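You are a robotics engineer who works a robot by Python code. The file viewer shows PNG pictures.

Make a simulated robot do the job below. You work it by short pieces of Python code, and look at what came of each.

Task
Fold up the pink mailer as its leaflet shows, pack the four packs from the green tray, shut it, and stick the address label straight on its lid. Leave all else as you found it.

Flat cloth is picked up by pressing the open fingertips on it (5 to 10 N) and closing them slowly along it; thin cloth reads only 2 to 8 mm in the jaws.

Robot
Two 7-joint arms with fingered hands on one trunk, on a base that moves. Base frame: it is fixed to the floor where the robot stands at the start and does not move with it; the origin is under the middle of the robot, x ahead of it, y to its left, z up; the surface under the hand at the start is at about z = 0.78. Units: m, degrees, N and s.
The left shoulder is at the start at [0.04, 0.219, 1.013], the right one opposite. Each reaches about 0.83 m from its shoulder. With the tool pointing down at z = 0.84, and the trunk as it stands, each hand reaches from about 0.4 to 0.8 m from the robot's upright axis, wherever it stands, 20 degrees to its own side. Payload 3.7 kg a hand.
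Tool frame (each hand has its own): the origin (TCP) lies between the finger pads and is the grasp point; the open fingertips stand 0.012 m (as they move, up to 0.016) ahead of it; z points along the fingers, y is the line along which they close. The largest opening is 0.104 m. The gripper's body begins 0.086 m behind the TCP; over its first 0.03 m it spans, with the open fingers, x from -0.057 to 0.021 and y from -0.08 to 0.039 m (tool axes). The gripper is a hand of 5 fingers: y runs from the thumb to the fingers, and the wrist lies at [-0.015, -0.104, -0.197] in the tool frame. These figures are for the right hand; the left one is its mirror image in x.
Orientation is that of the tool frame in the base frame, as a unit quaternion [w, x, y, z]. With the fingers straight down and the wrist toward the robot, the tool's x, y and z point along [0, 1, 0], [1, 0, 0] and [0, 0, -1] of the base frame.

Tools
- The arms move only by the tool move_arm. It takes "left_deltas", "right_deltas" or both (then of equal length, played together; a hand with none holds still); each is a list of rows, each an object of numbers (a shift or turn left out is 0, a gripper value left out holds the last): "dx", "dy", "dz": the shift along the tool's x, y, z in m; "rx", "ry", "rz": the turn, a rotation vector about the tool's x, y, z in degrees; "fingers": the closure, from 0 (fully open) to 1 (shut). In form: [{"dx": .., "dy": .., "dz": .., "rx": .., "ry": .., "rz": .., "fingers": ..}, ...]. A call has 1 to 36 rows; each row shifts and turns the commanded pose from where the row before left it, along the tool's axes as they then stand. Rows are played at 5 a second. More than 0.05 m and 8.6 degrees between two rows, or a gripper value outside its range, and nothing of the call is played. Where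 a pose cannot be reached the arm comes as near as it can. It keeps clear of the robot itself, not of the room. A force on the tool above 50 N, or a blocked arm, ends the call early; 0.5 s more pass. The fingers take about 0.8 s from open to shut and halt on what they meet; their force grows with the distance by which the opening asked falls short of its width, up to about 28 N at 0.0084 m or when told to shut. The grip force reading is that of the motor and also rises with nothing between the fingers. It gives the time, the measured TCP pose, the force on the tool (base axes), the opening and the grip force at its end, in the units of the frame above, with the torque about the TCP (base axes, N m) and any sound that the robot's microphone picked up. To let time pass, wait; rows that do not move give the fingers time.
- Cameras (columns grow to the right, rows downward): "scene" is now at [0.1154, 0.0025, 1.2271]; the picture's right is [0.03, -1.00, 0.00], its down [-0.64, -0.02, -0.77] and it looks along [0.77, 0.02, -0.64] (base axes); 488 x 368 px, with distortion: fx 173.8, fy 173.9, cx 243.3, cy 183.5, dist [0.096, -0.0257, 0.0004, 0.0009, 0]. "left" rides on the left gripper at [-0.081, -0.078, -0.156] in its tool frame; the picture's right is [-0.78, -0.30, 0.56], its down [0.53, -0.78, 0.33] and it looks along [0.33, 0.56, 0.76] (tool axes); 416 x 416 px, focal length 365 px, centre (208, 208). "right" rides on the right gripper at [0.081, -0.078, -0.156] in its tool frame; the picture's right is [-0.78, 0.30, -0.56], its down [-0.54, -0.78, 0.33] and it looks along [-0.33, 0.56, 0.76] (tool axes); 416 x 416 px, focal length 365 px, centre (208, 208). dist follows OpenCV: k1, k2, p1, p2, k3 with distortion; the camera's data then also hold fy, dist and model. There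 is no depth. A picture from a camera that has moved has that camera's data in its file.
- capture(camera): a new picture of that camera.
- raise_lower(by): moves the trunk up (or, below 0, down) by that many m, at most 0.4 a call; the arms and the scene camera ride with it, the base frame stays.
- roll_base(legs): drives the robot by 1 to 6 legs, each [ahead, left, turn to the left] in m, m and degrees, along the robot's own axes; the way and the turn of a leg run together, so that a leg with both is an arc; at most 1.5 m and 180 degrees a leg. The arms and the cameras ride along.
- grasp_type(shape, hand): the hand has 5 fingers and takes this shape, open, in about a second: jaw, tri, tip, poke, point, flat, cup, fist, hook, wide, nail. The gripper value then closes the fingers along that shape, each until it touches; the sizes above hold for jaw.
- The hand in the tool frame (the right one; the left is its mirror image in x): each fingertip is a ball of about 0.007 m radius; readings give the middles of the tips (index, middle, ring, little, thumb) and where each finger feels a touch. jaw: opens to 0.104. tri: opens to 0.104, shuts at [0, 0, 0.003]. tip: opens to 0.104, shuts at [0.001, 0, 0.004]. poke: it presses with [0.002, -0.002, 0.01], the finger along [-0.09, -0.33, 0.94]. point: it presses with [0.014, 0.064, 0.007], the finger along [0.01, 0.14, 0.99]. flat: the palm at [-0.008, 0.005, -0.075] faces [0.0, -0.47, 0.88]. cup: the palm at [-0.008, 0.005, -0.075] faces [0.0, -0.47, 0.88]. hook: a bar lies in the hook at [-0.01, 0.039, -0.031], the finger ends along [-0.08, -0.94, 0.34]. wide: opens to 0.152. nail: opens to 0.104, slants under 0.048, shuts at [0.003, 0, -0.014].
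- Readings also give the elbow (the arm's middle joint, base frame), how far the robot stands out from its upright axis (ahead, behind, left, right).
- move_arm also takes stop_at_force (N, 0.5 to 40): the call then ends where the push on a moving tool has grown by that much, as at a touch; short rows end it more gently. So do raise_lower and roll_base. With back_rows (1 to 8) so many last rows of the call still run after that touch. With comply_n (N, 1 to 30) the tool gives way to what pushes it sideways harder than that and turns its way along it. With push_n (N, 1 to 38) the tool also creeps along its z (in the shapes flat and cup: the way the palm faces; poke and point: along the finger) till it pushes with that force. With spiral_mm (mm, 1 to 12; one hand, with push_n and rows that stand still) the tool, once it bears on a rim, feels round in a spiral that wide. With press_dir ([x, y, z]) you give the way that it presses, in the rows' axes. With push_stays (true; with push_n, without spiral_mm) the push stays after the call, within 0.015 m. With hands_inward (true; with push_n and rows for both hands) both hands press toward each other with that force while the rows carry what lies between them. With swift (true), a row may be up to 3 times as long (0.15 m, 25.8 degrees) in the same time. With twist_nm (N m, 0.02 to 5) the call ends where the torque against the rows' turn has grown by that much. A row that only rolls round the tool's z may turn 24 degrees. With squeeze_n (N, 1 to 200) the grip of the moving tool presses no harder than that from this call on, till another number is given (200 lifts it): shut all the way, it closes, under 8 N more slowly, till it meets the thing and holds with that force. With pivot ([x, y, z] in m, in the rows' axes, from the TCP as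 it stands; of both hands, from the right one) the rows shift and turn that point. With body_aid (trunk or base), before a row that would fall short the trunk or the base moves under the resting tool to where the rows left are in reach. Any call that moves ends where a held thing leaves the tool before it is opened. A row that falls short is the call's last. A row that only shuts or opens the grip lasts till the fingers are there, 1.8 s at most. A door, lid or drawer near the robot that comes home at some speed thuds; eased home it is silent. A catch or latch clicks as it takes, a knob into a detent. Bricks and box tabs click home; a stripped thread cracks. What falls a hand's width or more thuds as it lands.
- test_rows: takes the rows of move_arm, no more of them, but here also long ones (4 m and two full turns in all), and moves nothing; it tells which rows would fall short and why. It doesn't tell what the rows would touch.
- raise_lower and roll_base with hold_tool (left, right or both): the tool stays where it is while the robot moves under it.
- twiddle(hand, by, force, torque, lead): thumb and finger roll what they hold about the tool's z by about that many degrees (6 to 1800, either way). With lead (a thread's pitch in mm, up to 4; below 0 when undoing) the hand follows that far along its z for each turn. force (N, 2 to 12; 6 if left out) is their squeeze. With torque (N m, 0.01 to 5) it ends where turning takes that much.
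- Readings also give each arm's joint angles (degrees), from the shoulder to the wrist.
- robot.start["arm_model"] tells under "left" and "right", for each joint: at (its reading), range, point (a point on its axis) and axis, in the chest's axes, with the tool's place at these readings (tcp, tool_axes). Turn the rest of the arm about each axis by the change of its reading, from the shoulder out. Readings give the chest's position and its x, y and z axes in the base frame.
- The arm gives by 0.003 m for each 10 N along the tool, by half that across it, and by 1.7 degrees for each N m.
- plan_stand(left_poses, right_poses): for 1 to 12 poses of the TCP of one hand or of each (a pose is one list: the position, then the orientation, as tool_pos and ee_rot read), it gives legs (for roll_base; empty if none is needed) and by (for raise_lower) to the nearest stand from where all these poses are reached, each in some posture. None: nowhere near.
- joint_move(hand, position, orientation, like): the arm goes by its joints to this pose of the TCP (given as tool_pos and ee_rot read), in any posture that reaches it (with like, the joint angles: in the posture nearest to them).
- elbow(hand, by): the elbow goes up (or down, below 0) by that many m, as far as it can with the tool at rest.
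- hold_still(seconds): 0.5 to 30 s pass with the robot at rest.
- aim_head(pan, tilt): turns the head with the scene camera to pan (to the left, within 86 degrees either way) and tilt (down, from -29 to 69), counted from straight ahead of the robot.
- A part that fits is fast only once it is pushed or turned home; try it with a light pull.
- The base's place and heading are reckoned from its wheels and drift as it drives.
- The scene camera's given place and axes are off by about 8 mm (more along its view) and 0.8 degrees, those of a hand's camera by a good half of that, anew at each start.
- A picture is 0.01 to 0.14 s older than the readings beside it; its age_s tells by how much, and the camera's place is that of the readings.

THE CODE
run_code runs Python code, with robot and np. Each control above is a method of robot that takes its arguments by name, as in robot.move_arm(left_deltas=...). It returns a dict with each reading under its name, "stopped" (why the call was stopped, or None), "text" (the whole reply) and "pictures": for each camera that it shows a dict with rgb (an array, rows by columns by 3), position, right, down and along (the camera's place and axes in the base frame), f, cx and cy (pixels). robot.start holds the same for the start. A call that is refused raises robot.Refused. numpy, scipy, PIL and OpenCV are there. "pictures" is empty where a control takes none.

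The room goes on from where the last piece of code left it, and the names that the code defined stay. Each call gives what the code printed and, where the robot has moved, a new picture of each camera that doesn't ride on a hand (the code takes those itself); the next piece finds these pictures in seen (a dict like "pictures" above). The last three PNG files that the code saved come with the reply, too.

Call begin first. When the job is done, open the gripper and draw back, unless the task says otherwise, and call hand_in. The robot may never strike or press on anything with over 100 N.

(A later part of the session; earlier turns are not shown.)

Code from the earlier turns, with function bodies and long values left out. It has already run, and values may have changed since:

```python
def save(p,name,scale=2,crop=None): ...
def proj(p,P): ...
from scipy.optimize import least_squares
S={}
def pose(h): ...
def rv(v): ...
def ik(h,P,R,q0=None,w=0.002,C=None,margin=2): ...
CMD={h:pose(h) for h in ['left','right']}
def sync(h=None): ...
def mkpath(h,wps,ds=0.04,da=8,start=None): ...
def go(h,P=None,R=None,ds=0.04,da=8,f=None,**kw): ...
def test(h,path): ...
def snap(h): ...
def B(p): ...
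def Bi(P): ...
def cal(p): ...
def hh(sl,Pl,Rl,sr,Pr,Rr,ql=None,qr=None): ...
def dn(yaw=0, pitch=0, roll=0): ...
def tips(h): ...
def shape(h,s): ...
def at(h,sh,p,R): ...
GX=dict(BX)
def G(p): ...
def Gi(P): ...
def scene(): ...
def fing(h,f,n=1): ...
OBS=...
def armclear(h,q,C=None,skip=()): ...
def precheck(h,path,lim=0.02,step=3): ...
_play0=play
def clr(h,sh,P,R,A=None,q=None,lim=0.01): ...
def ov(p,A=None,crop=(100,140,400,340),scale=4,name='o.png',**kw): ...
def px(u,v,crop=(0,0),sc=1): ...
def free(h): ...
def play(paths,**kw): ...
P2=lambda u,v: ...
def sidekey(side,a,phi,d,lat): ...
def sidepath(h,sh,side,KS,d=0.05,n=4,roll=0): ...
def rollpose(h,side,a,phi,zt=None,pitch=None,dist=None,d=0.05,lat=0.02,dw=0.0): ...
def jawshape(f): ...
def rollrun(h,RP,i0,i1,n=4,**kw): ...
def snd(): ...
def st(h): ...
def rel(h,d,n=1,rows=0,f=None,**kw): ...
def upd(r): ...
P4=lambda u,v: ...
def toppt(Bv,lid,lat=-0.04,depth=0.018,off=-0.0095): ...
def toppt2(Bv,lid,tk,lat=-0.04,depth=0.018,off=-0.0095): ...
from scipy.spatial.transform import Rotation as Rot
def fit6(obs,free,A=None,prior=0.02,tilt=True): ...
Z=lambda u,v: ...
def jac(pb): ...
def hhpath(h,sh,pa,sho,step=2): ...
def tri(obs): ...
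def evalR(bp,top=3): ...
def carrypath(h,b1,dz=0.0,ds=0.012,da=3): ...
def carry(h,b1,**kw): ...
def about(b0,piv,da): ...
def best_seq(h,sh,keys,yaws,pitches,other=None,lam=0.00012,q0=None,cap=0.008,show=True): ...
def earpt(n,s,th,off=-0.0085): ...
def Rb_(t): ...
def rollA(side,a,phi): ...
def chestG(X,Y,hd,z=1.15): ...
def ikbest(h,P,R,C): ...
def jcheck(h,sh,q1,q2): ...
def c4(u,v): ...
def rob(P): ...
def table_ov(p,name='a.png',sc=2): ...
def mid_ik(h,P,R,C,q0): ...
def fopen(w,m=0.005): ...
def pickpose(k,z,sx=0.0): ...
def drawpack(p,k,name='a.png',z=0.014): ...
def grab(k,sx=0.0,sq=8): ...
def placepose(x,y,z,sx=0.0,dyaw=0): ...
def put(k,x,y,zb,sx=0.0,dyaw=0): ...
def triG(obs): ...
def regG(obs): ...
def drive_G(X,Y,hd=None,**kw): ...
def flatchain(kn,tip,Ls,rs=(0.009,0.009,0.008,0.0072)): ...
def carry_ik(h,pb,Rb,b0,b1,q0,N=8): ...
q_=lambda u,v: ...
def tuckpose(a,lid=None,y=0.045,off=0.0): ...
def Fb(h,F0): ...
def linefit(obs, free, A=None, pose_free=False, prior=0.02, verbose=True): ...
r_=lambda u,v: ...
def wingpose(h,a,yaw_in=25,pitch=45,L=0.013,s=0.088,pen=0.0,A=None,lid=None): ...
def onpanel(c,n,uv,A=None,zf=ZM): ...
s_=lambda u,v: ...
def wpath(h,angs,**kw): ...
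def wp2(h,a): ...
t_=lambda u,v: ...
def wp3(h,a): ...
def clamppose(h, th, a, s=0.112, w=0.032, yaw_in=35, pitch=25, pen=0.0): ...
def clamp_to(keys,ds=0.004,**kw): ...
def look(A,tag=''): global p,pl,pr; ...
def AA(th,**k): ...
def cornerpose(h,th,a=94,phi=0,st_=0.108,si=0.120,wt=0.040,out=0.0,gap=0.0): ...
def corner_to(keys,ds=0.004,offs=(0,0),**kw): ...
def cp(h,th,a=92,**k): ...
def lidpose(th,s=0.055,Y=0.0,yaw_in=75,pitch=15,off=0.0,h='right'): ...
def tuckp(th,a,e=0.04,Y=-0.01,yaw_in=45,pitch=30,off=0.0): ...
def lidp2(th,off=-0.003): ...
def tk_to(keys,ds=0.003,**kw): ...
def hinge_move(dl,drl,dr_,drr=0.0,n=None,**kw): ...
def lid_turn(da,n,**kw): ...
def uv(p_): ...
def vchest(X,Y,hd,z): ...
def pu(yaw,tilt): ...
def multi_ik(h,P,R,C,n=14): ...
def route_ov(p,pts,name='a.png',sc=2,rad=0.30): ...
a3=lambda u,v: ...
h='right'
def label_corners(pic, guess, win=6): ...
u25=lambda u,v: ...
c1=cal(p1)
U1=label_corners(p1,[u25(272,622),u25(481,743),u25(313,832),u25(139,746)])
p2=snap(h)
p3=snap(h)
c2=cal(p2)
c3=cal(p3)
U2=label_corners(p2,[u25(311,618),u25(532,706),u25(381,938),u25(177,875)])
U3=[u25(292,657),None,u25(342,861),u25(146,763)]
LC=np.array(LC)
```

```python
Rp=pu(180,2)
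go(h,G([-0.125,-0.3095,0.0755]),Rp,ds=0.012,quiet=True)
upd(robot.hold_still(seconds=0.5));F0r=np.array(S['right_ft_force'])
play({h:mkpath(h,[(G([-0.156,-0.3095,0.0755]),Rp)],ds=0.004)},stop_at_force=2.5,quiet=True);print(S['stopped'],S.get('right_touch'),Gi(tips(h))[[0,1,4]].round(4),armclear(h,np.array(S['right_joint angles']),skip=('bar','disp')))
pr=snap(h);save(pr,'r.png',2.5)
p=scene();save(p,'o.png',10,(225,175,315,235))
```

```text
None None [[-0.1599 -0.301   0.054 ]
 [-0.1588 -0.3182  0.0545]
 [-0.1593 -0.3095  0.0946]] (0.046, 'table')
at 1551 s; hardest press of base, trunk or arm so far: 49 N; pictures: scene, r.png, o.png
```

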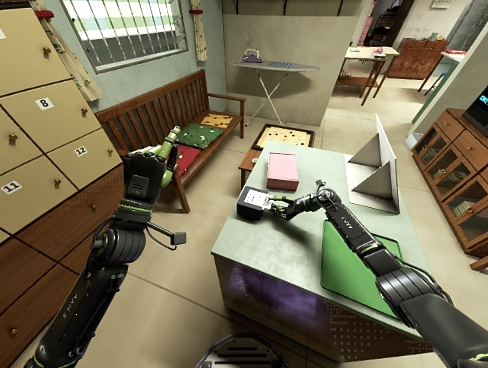

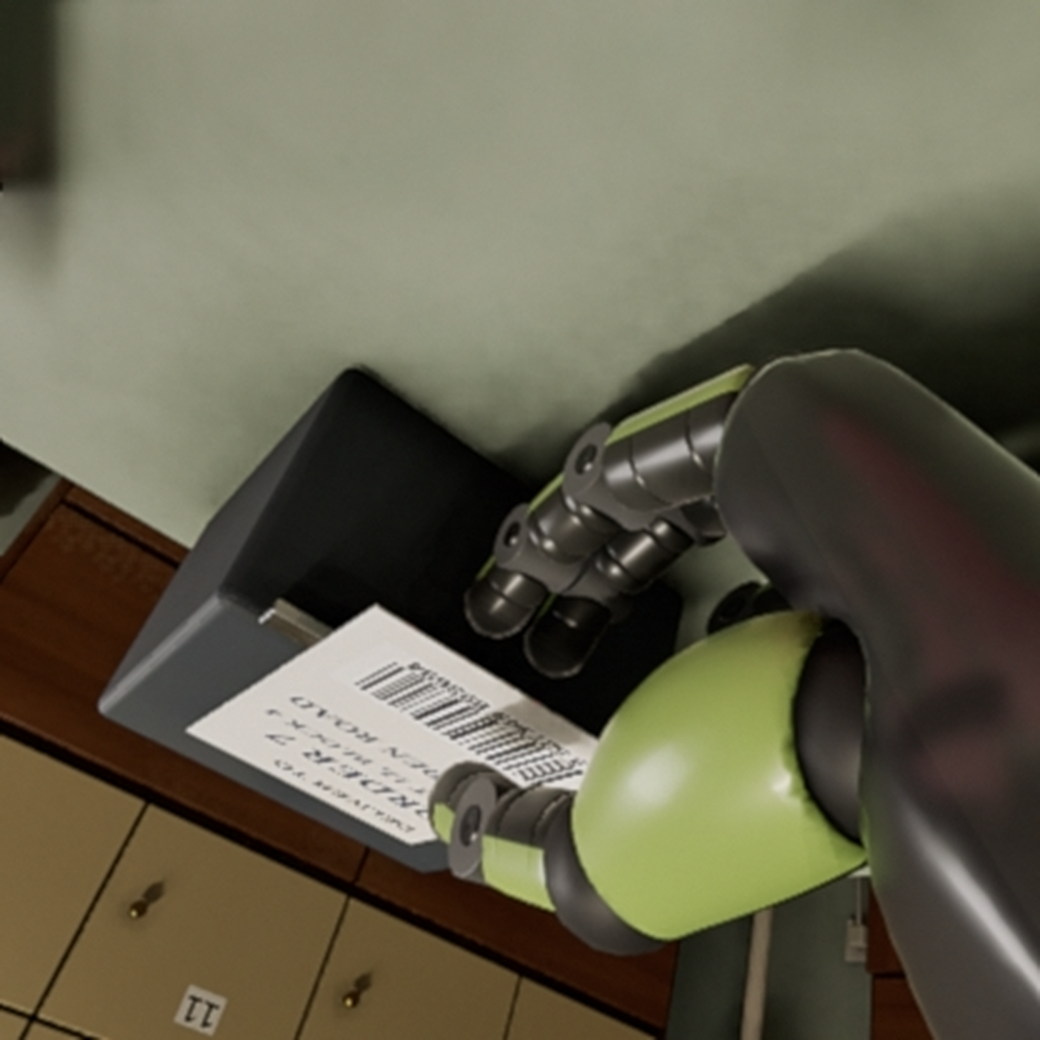

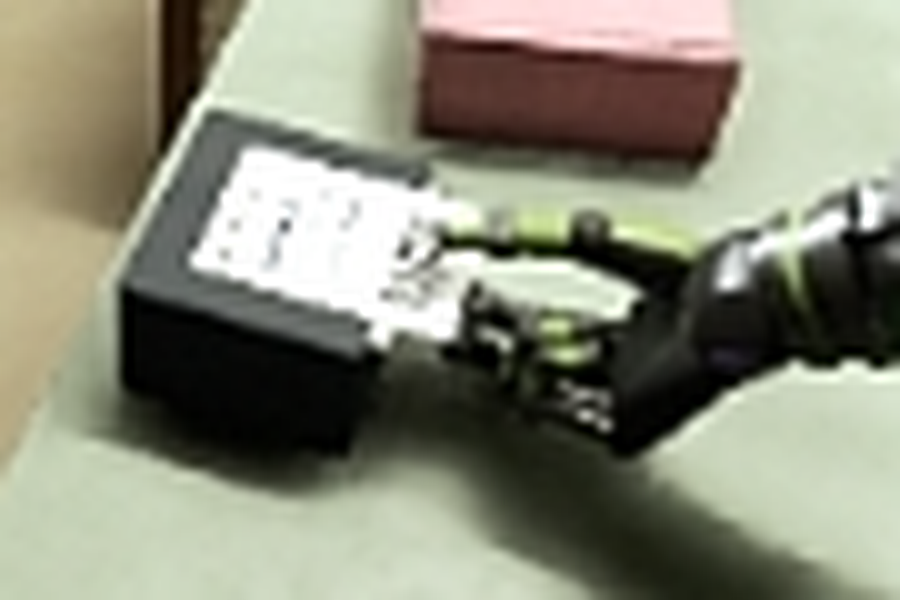

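```python
c4=cal(pr);print(triG([(c1,U1[0]),(c2,U2[0]),(c3,U3[0]),(c4,u25(378,604))]),triG([(c2,u25(241,659)),(c4,u25(279,598))]))
sync(h);P,R=CMD[h];go(h,P+rv([0,0,GX['a']])@[-0.002,0,0.0017],R,ds=0.002,quiet=True)
upd(robot.move_arm(right_deltas=[{'fingers':0.82},{'fingers':0.88},{'fingers':0.88}],squeeze_n=12));print(S['right_finger_gap'],S.get('right_touch'),Gi(tips(h))[[0,1,4]].round(4))
upd(robot.move_arm(right_deltas=[{'fingers':0.94},{'fingers':1.0},{'fingers':1.0},{'fingers':1.0}],squeeze_n=12));print(S['right_finger_gap'],S['right_grip_force'],S.get('right_touch'),Gi(tips(h))[[0,1,4]].round(4),np.array(S['right_ft_force'])-F0r,snd())
pr=snap(h);save(pr,'r.png',2.5)
p=scene();save(p,'o.png',10,(225,175,315,235))
```

```text
(array([-0.14868693, -0.2713881 ,  0.07543562]), array([ 1.1, -1.3,  0.2,  0.2,  0.8,  1.7, -1.5, -0.6])) (array([-0.17370971, -0.25961247,  0.0720462 ]), array([ 1.1,  0.2, -0.7, -0.3]))
0.0126 [None, None, None, None, [0.0008, 0.0018, 0.0007]] [[-0.1606 -0.3002  0.0661]
 [-0.1604 -0.3174  0.0659]
 [-0.1596 -0.307   0.0812]]
0.0047 11.6 [[0.0075, 0.0014, 0.0023], [-0.0078, 0.002, 0.0014], None, None, [0.0005, 0.0011, 0.0021]] [[-0.159  -0.3016  0.0709]
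 [-0.1588 -0.3179  0.0705]
 [-0.1591 -0.3083  0.0816]] [-1.3  0.   2.9] []
at 1556 s; hardest press of base, trunk or arm so far: 49 N; pictures: scene, r.png, o.png
```

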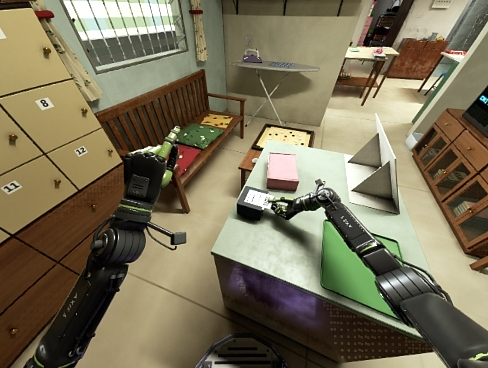

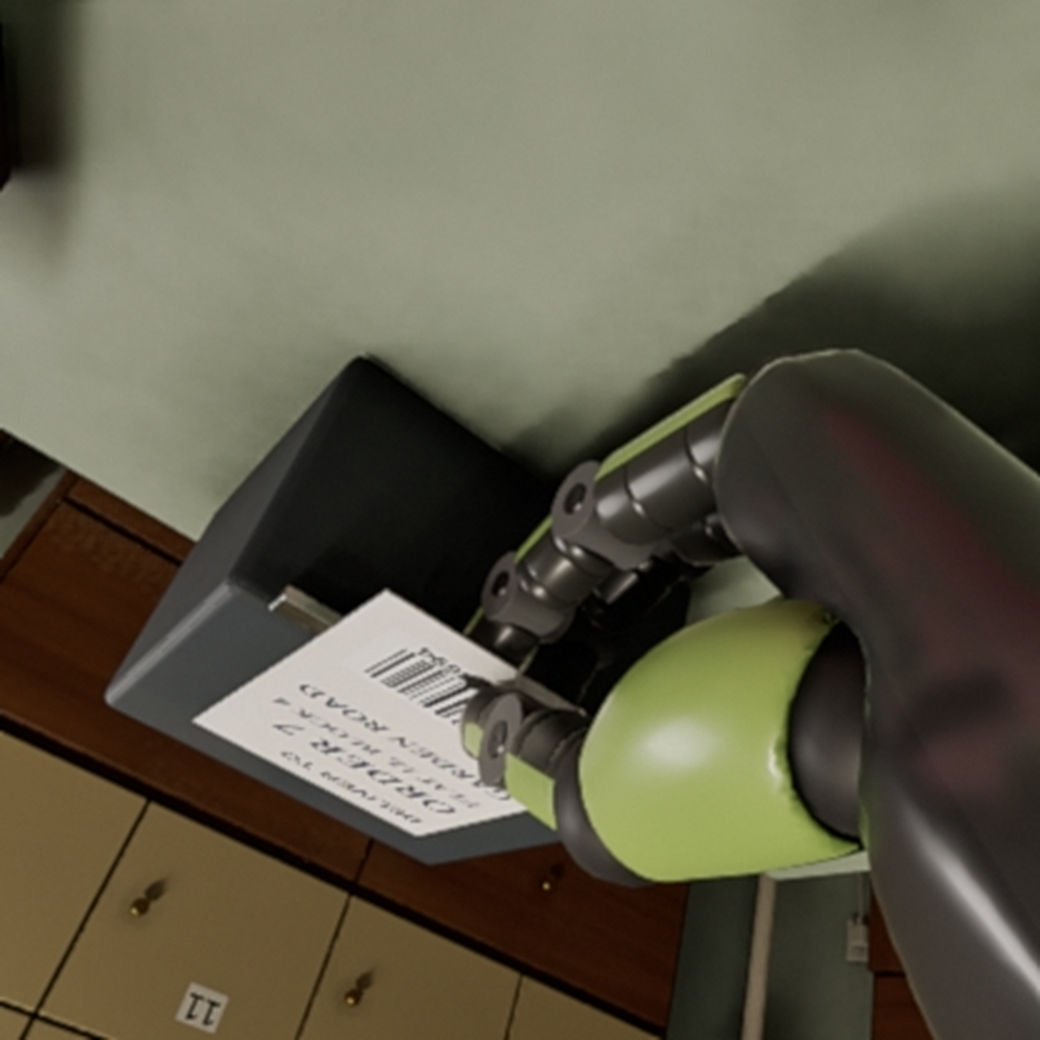

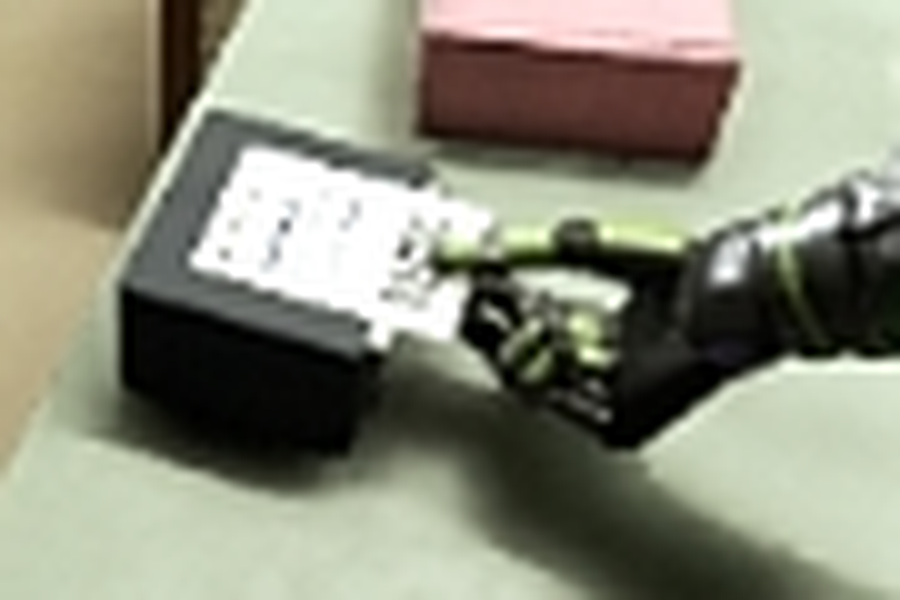

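```python
RG=lambda:rv([0,0,GX['a']])
def relG(h,d,n=1,rows=0,**kw):
    P,R=CMD[h];d=RG()@np.array(d,float);pa=[(P+d*(i+1)/n,R) for i in range(n)]+[(P+d,R)]*rows
    return _play0({h:pa},quiet=True,tol=0.02,**kw)
for i in range(4):
    relG(h,[0.001,0,0.003],n=2,rows=1,stop_at_force=6)
    print(S['stopped'],((np.array(S['right_ft_force'])-F0r)@RG()).round(1),Gi(pose(h)[0]).round(4),S['right_finger_gap'],[t is not None for t in (S.get('right_touch') or [None]*5)],snd())
    if S['stopped']:break
pr=snap(h);save(pr,'r.png',2.5)
p=scene();save(p,'o.png',10,(225,175,315,235))
```

```text
None [-1.  -0.9  1. ] [-0.1547 -0.308   0.0796] 0.0042 [True, True, False, False, True] []
None [-0.4  0.1  0.7] [-0.156  -0.3091  0.0825] 0.0031 [True, True, False, False, True] []
None [-0.3 -1.4  1.1] [-0.1546 -0.3086  0.0853] 0.0031 [True, True, False, False, True] []
None [ 0.  -0.9  0.4] [-0.1533 -0.3074  0.0873] 0.0031 [True, True, False, False, True] []
at 1560 s; hardest press of base, trunk or arm so far: 49 N; pictures: scene, r.png, o.png
```

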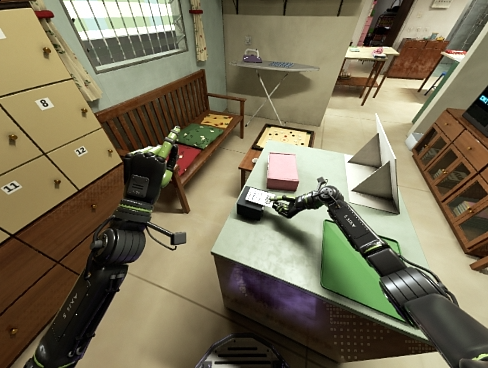

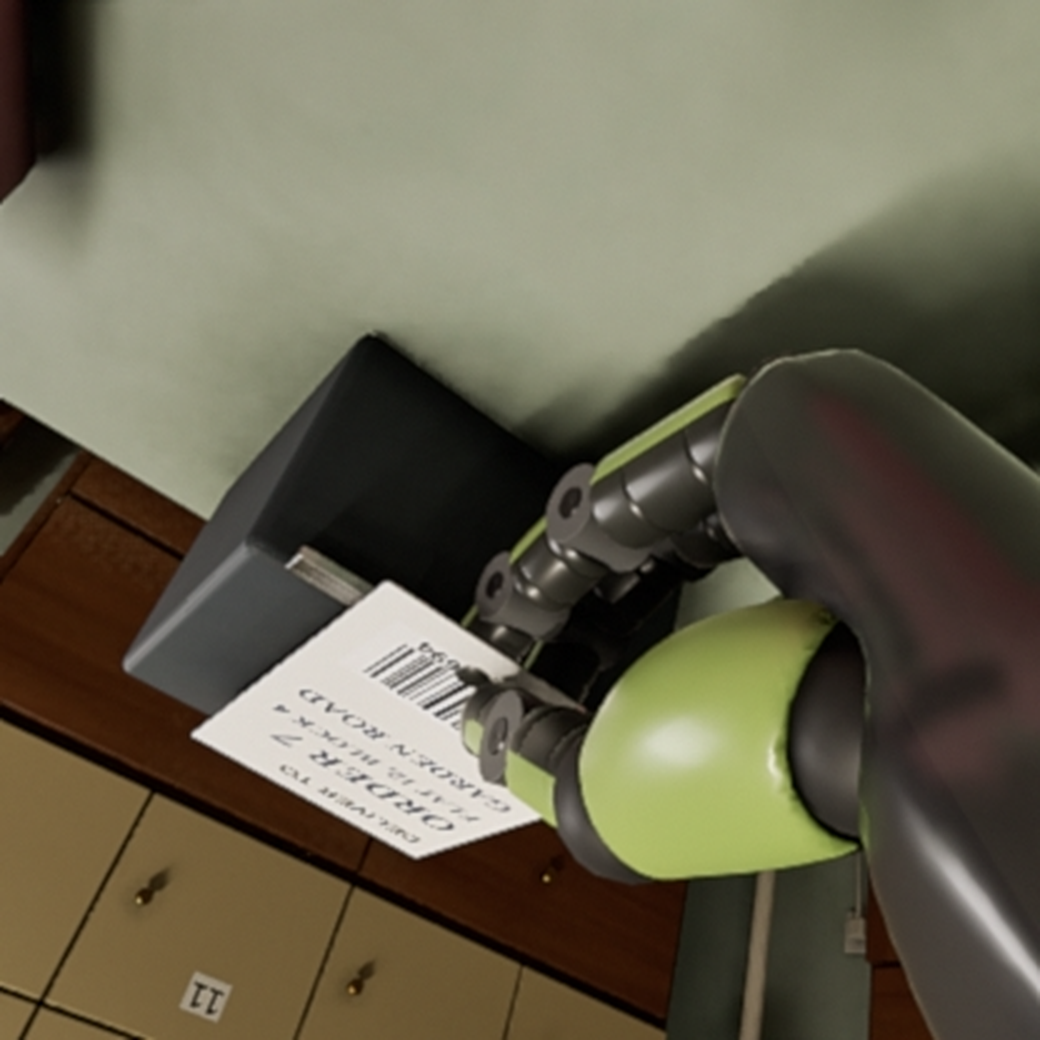

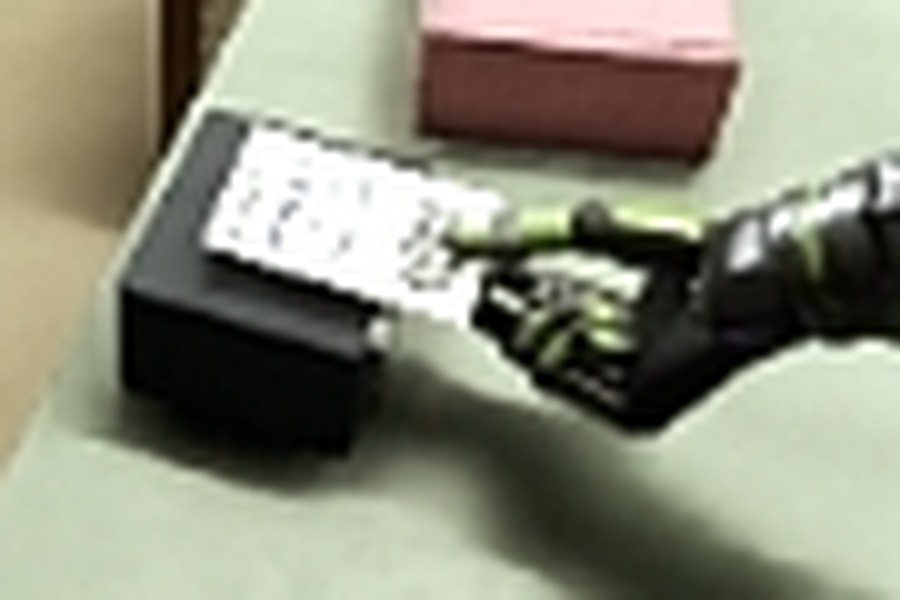

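```python
relG(h,[0.01,0,0.04],n=4);sync(h)
pa=mkpath(h,[(G([-0.08,-0.40,0.25]),pu(175,10))],ds=0.015,da=3);print(test(h,pa)[:25])
play({h:pa},quiet=True);print(S['stopped'],S['right_finger_gap'],S['right_grip_force'],S['right_joint angles'],S['stands out'])
pr=snap(h);save(pr,'r.png',2.5);print(S['right_fingertips'],S.get('right_touch'))
```

```text
every row is in reach
rig
None 0.0031 11.9 [31.5, 48.7, -23.3, 112.9, -98.5, 76.8, -26.6] [0.504, 0.296, 0.433, 0.532]
[[0.0083, 0.0066, 0.0023], [-0.0099, 0.0062, 0.0031], [-0.0252, -0.0051, -0.066], [-0.0369, -0.0052, -0.0716], [0.0003, -0.0041, 0.001]] [[0.0079, 0.0018, 0.0032], [-0.0093, 0.0009, 0.0009], None, None, [0.0002, 0.0008, 0.0017]]
at 1564 s; hardest press of base, trunk or arm so far: 49 N; pictures: scene, r.png
```

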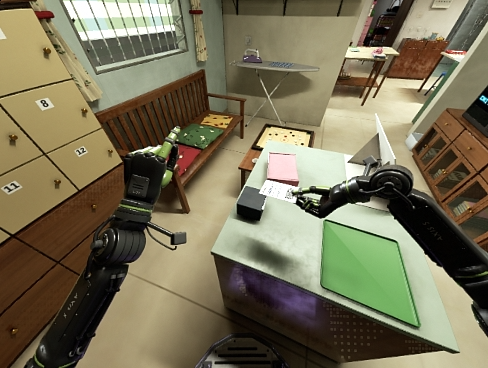

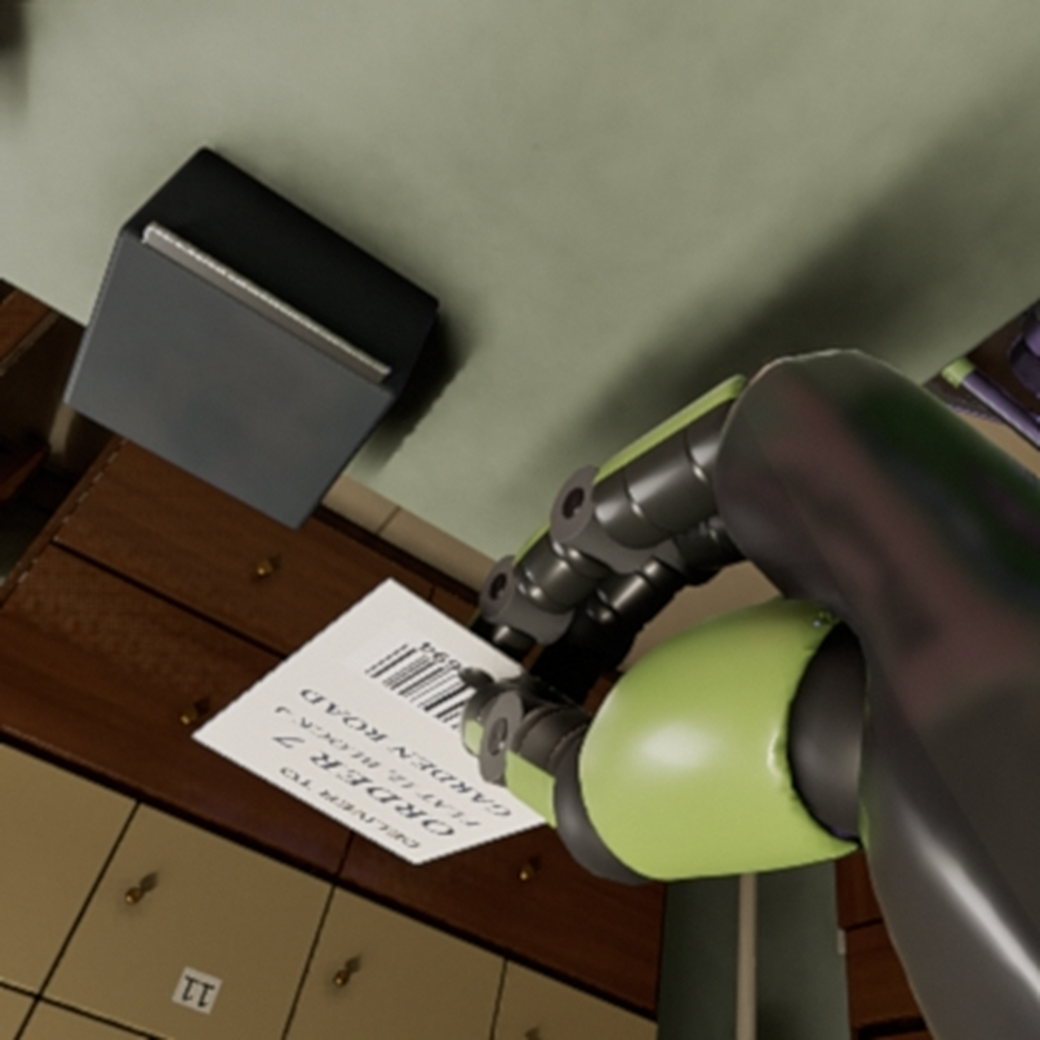

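```python
upd(robot.elbow(hand='right',by=-0.04));sync();print(S['stands out'])
drive_G(-0.08,-0.925,70,turn_first=True);print(S['stopped'],S['right_finger_gap'])
drive_G(-0.67,-0.935,None);print(S['stopped'],S['right_finger_gap'])
drive_G(-0.69,-0.60,16);print(S['stopped'],S['right_finger_gap'])
p=scene();table_ov(p,sc=3)
```

```text
[0.503, 0.296, 0.434, 0.489]
t 1568.8 stopped None base [0.3299, -0.7411, 50.2] chest z 1.2234 out [0.502, 0.297, 0.434, 0.489]
  >> right_touch: [[0.0088, 0.0024, 0.0025], [-0.0095, 0.0022, 0.0016], -, -, [0.0006, 0.0007, 0.0015]] | hardest press of base, trunk or arm so far: 49 N | stops so far: 1
uv [ 0.52139508 -0.62145828]
G [-0.079 -0.922] 69.2
None 0.0022
t 1572.5 stopped None base [-0.2378, -0.5591, 49.5] chest z 1.2245 out [0.503, 0.297, 0.434, 0.489]
  >> right_touch: [[0.0082, 0.0017, 0.0036], [-0.0092, 0.0022, 0.0015], -, -, [0.0005, 0.002, 0.0023]] | hardest press of base, trunk or arm so far: 49 N | stops so far: 1
uv [-0.07447919 -0.60298798]
G [-0.675 -0.934] 68.5
None 0.0025
t 1578.1 stopped None base [-0.1465, -0.2311, -4.2] chest z 1.2245 out [0.503, 0.297, 0.433, 0.49]
  >> right_touch: [[0.0074, 0.0021, 0.0035], [-0.0086, 0.0009, 0.0017], -, -, [-0.0002, 0.0013, 0.0017]] | hardest press of base, trunk or arm so far: 49 N | stops so far: 1
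uv [-0.07712505 -0.26252845]
G [-0.695 -0.594] 14.8
None 0.0021
at 1578 s; hardest press of base, trunk or arm so far: 49 N; pictures: scene, a.png
```

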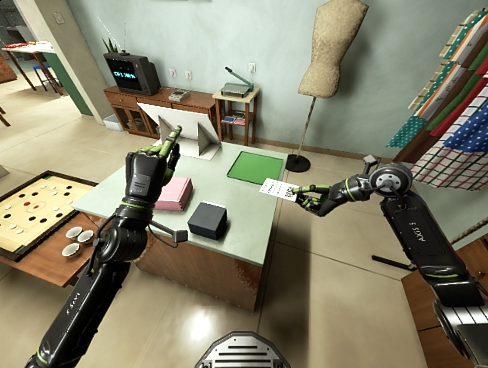

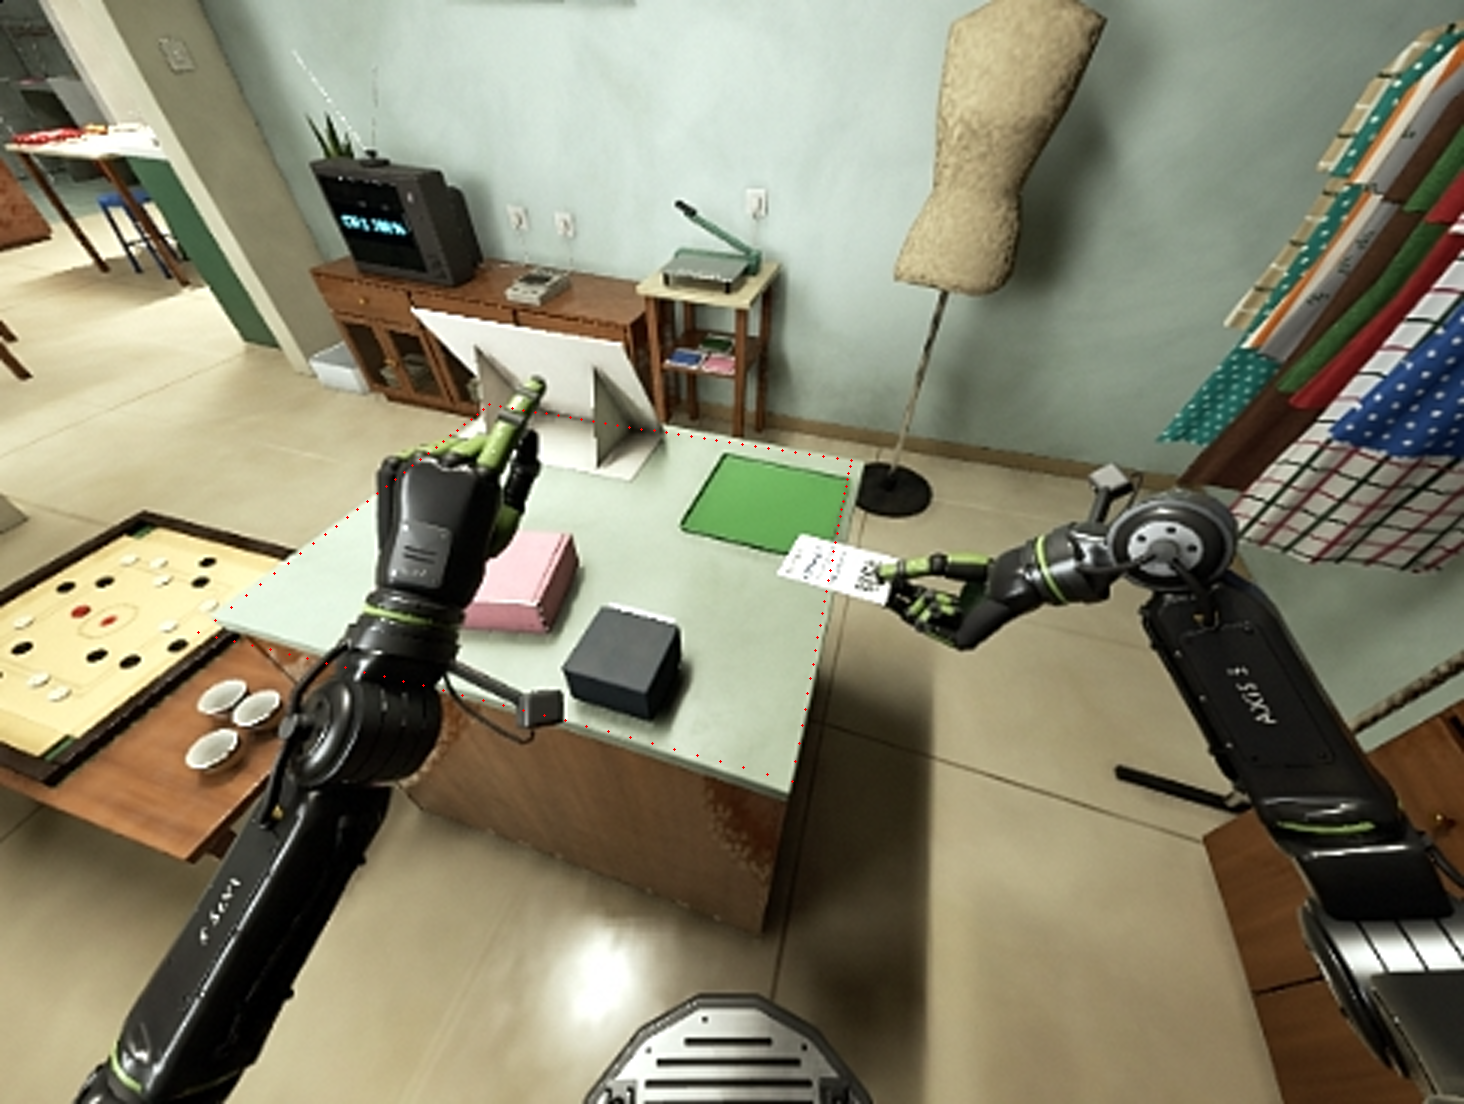

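```python
c=cal(p);regG([(c,(-0.31,-0.565,0),a3(789,796)),(c,(0.41,-0.565,0),a3(863,465)),(c,(-0.31,0.327,0),a3(217,623))])
b=S['robot x, y, heading'];print(Gi([b[0],b[1],0]),b[2]-GX['a'])
drive_G(-0.668,-0.185,16,turn_first=True);print(S['stopped'],S['right_finger_gap'])
upd(robot.raise_lower(by=0.03));sync()
p=scene();table_ov(p,sc=3);ov(p,crop=(190,160,320,260),scale=8)
pr=snap('right');save(pr,'r.png',2.5)
```

```text
dG [ 0.0027 -0.0166 -2.5124] res [ 0.4 -0.4  0.7  0.4 -1.  -0.7] {'o': array([0.70638101, 0.08874184, 0.        ]), 'a': np.float64(-21.46746787064188)}
[-0.67665938 -0.6097843  -0.78      ] 17.26746787064188
t 1581.9 stopped None base [0.0171, 0.1633, -5.3] chest z 1.2249 out [0.504, 0.297, 0.434, 0.489]
  >> right_touch: [[0.0082, 0.0029, 0.0034], [-0.008, 0.0011, 0.001], -, -, [0.0003, 0.0017, 0.002]] | hardest press of base, trunk or arm so far: 49 N | stops so far: 1
uv [-0.02857401  0.16168743]
G [-0.669 -0.183] 16.2
None 0.0021
   NOTE t=1582.8: right hand out of reach, approached as far as the arm can: row 1
at 1583 s; hardest press of base, trunk or arm so far: 49 N; pictures: scene, a.png, o.png, r.png
```

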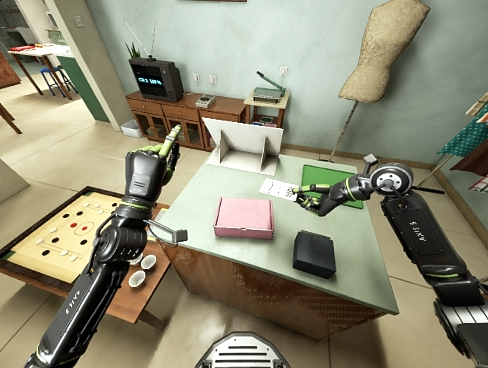

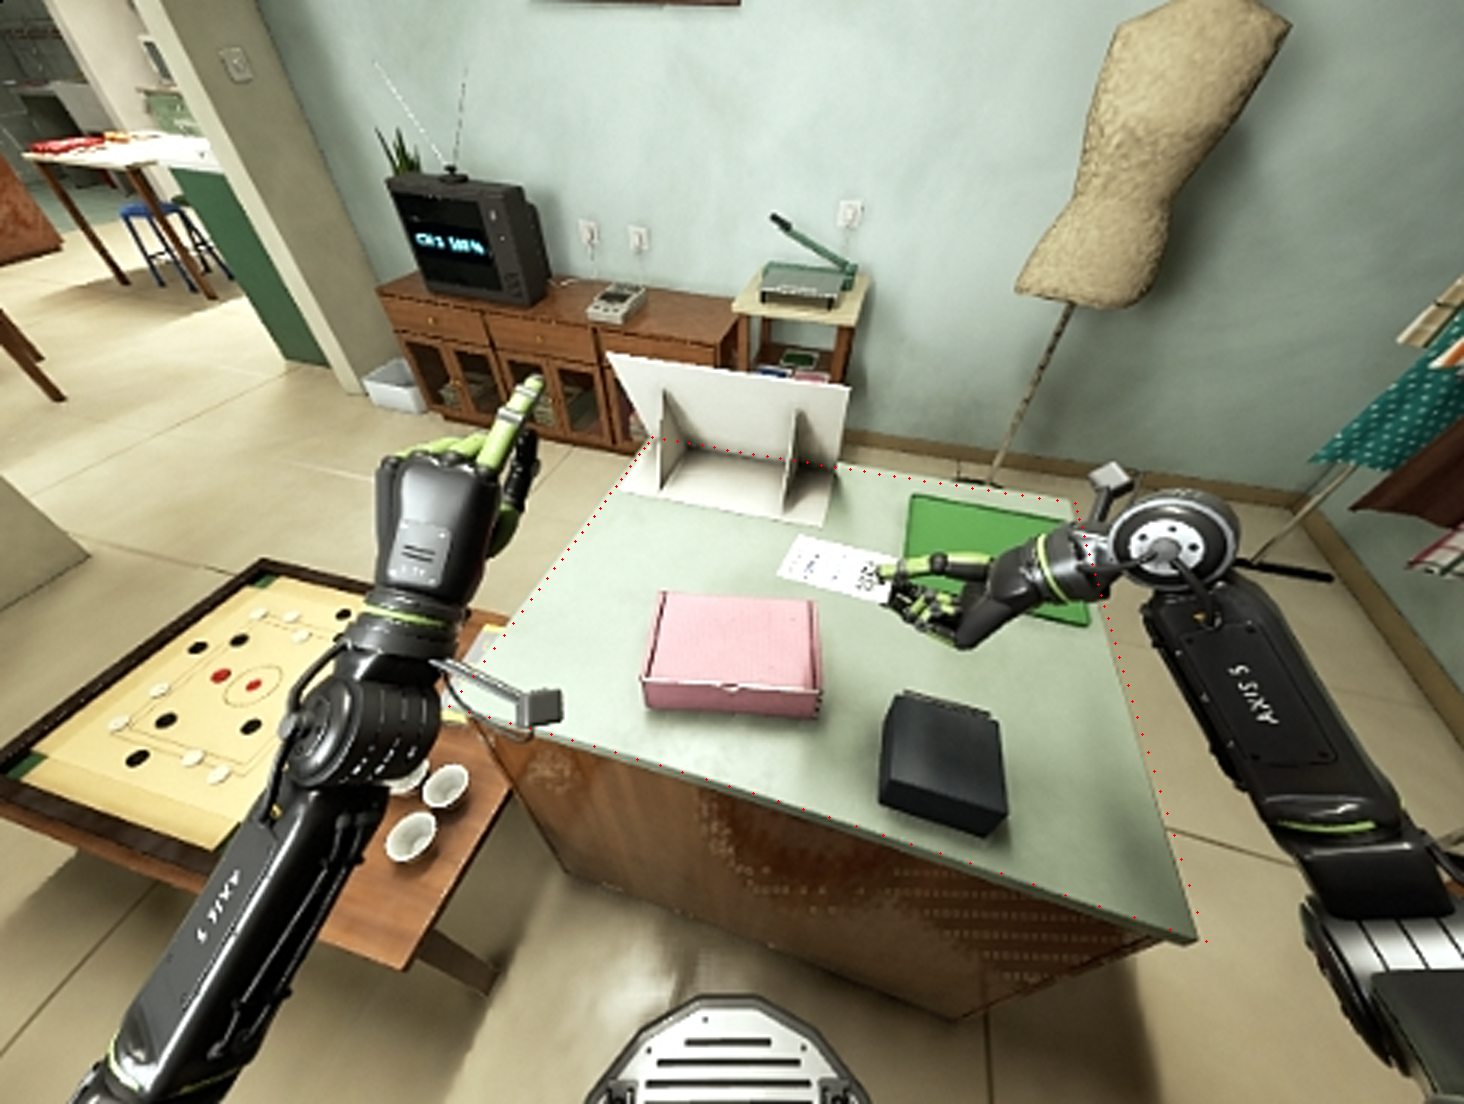

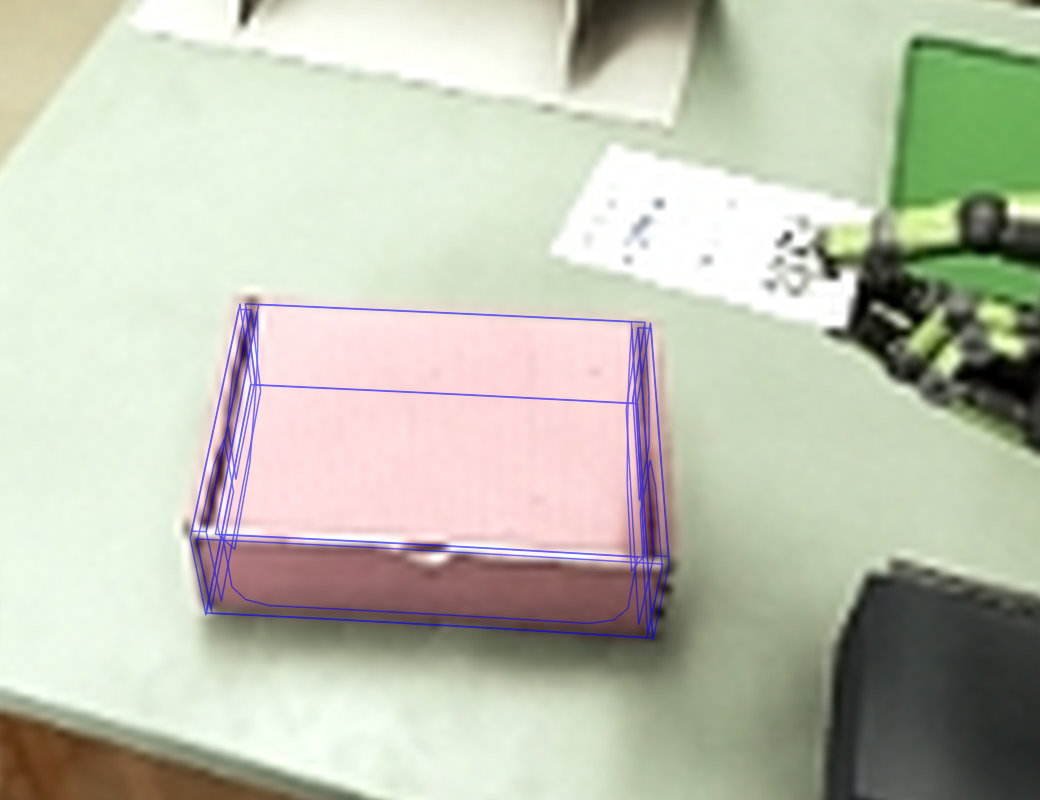

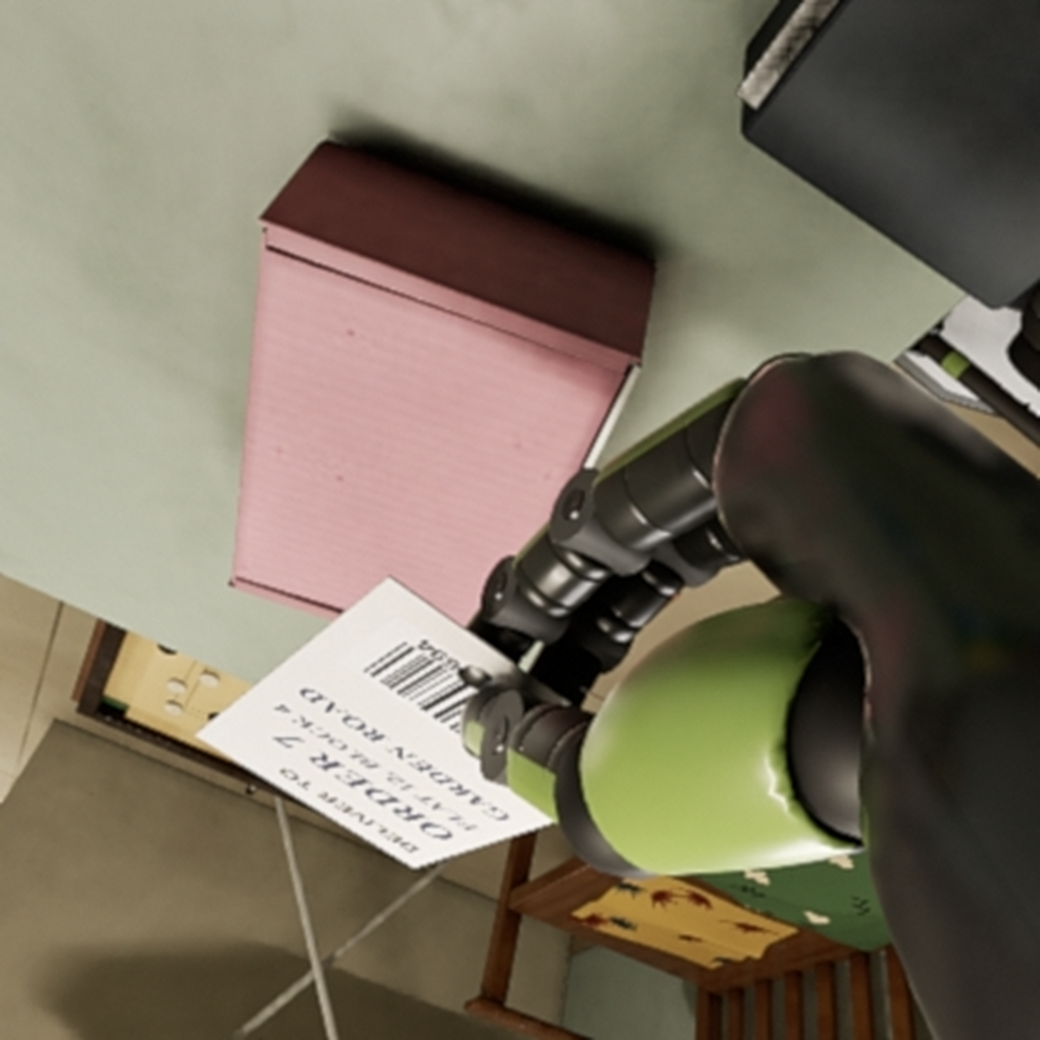

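```python
c=cal(p);regG([(c,(-0.31,-0.565,0),a3(1197,936)),(c,(0.41,-0.565,0),a3(1072,503))]) if False else None
LW,LL=0.0765,0.1146
LP=np.array([[LW/2,0,0],[-LW/2,0,0],[-LW/2,0,LL],[LW/2,0,LL]])  # BR(+x), BL, TL, TR in label axes (like tool axes)
def lab_pts(x): return LP@Rot.from_rotvec(np.radians(x[3:6])).as_matrix().T+x[:3]
def fit_label(obs,x0=None,pin=True):
    # obs: (calibrated pic, tool pose, corner index, pixel)
    def f(x):
        Q=lab_pts(x);e=[(proj(c_,T[0]+T[1]@Q[i])-np.array(u))*(2 if c_.get('dist') is not None else 1) for c_,T,i,u in obs]
        Rr=Rot.from_rotvec(np.radians(x[3:6])).as_matrix();d=(np.array([0,0.001,0.002])-x[:3])@Rr[:,1]
        return np.r_[np.concatenate(e),d*(1500 if pin else 0)]
    s=least_squares(f,[0,0,-0.01,0,0,0] if x0 is None else x0,x_scale=[.001]*3+[.5]*3);print('label',s.x[:3].round(4),s.x[3:].round(1),'res',f(s.x).round(1));return s.x
cr_=cal(pr);T=pr['tool']
XL=fit_label([(cr_,T,0,u25(389,577)),(cr_,T,2,u25(416,868)),(cr_,T,3,u25(197,735))])
cs=cal(p);v_=lambda u,v:px(u,v,(190,160),8)
XL2=fit_label([(cr_,T,0,u25(389,577)),(cr_,T,2,u25(416,868)),(cr_,T,3,u25(197,735)),(cs,T,3,v_(610,143)),(cs,T,2,v_(550,251))])
print(lab_pts(XL).round(4))
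def place_pose(tilt,dz=0.0,dx=0.0,dy=0.0,dyaw=0.0,x=None):
    x=XL if x is None else x;Rl=dn(180+dyaw,90-tilt)@rv([0,0,180]);Rr=Rot.from_rotvec(np.radians(x[3:6])).as_matrix();R=Rl@Rr.T
    far=lab_pts(x)[2:].mean(0);return B([-LL/2+dx,0.020+dy,0.0742+dz])-R@far,R
for tl in (16,20,24):
    P,R=place_pose(tl);print(tl,Bi(P).round(4),clr('right','jaw1',P,R,lim=0.02))
```

```text
label [-0.0002  0.0023 -0.0104] [ 5.8 -1.3  4.9] res [-0.   0.1  0.2  0.2 -0.2 -0.2 -0.1]
label [-0.0001  0.0023 -0.0109] [ 5.9 -1.2  4.6] res [ 0.1 -0.1 -0.   0.2 -0.9  0.2  0.2  1.8 -0.   0.8  0.1]
[[ 0.0379  0.0055 -0.0094]
 [-0.0383 -0.0009 -0.0115]
 [-0.0404 -0.0125  0.1025]
 [ 0.0358 -0.0061  0.1046]]
16 [0.0423 0.0203 0.1041] {'F': (2, 'c1s1'), 'lid': (9, 'c1s1'), 'tuck': (9, 'c1s1')}
20 [0.04   0.0203 0.111 ] {'F': (11, 'c1s0'), 'lid': (18, 'c1s1'), 'tuck': (18, 'c1s1')}
24 [0.0372 0.0203 0.1177] {'F': (20, 'c1s0')}
at 1583 s; hardest press of base, trunk or arm so far: 49 N; pictures: none, as the robot has not moved
```

```python
h='right';sync()
Ph,Rh=place_pose(20,dz=0.05)
pa=mkpath(h,[(Ph+[0,0,0.05],Rh),(Ph,Rh)],ds=0.015,da=3);print(len(pa),test(h,pa)[:25]);w,qs=precheck(h,pa);print(w,qs[-1][1].round(),hhpath(h,'jaw1',pa,'point'))
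n1=len(pa)//2
play({h:pa[:n1]},quiet=True);print(S['right_joint angles'],armclear(h,np.array(S['right_joint angles'])),S['right_finger_gap'])
play({h:pa[n1:]},quiet=True);print(S['right_joint angles'],armclear(h,np.array(S['right_joint angles'])),S['right_finger_gap'],Bi(pose(h)[0]).round(4),Bi(Ph).round(4))
for yw,pt in ((55,10),(65,10),(45,10)):
    P,R=at('left','point',[-0.046,0.02,0.086],dn(180-yw,pt));q,e1,e2=ik('left',P,R,q0=[55,20,-50,70,60,-50,-10],w=0.02)
    print(yw,pt,q.round().tolist(),round(e1,4),clr('left','point',P,R,None,q,lim=0.015),hh('point',P,R,'jaw1',*place_pose(20),q,None))
pr=snap('right');save(pr,'r.png',2.5)
```

```text
28 every row is in reach
rig
(0.09, 'disp', 17) [  45.    7.  -61.  100. -163.  107.   63.] (69, 'cam', 'wrist', 27)
[37.9, 23.4, -40.7, 122.1, -147.4, 99.9, 30.3] (0.116, 'disp') 0.0021
[55.6, 10.8, -72.9, 99.6, -151.2, 102.8, 74.3] (0.148, 'disp') 0.0019 [0.0375 0.02   0.161 ] [0.04   0.0203 0.161 ]
55 10 [46.0, 23.0, -53.0, 74.0, 68.0, -49.0, -28.0] 0.0 {'lid': (8, 'c3s2')} (26, 'cam', 'wrist')
65 10 [48.0, 18.0, -48.0, 63.0, 78.0, -56.0, -49.0] 0.0 {'lid': (8, 'c3s2')} (49, 'c4s1', 'c2s2')
45 10 [43.0, 24.0, -54.0, 82.0, 52.0, -47.0, -7.0] 0.0 {'lid': (8, 'c3s2')} (-6, 'cam', 'wrist')
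at 1590 s; hardest press of base, trunk or arm so far: 49 N; pictures: scene, r.png
```

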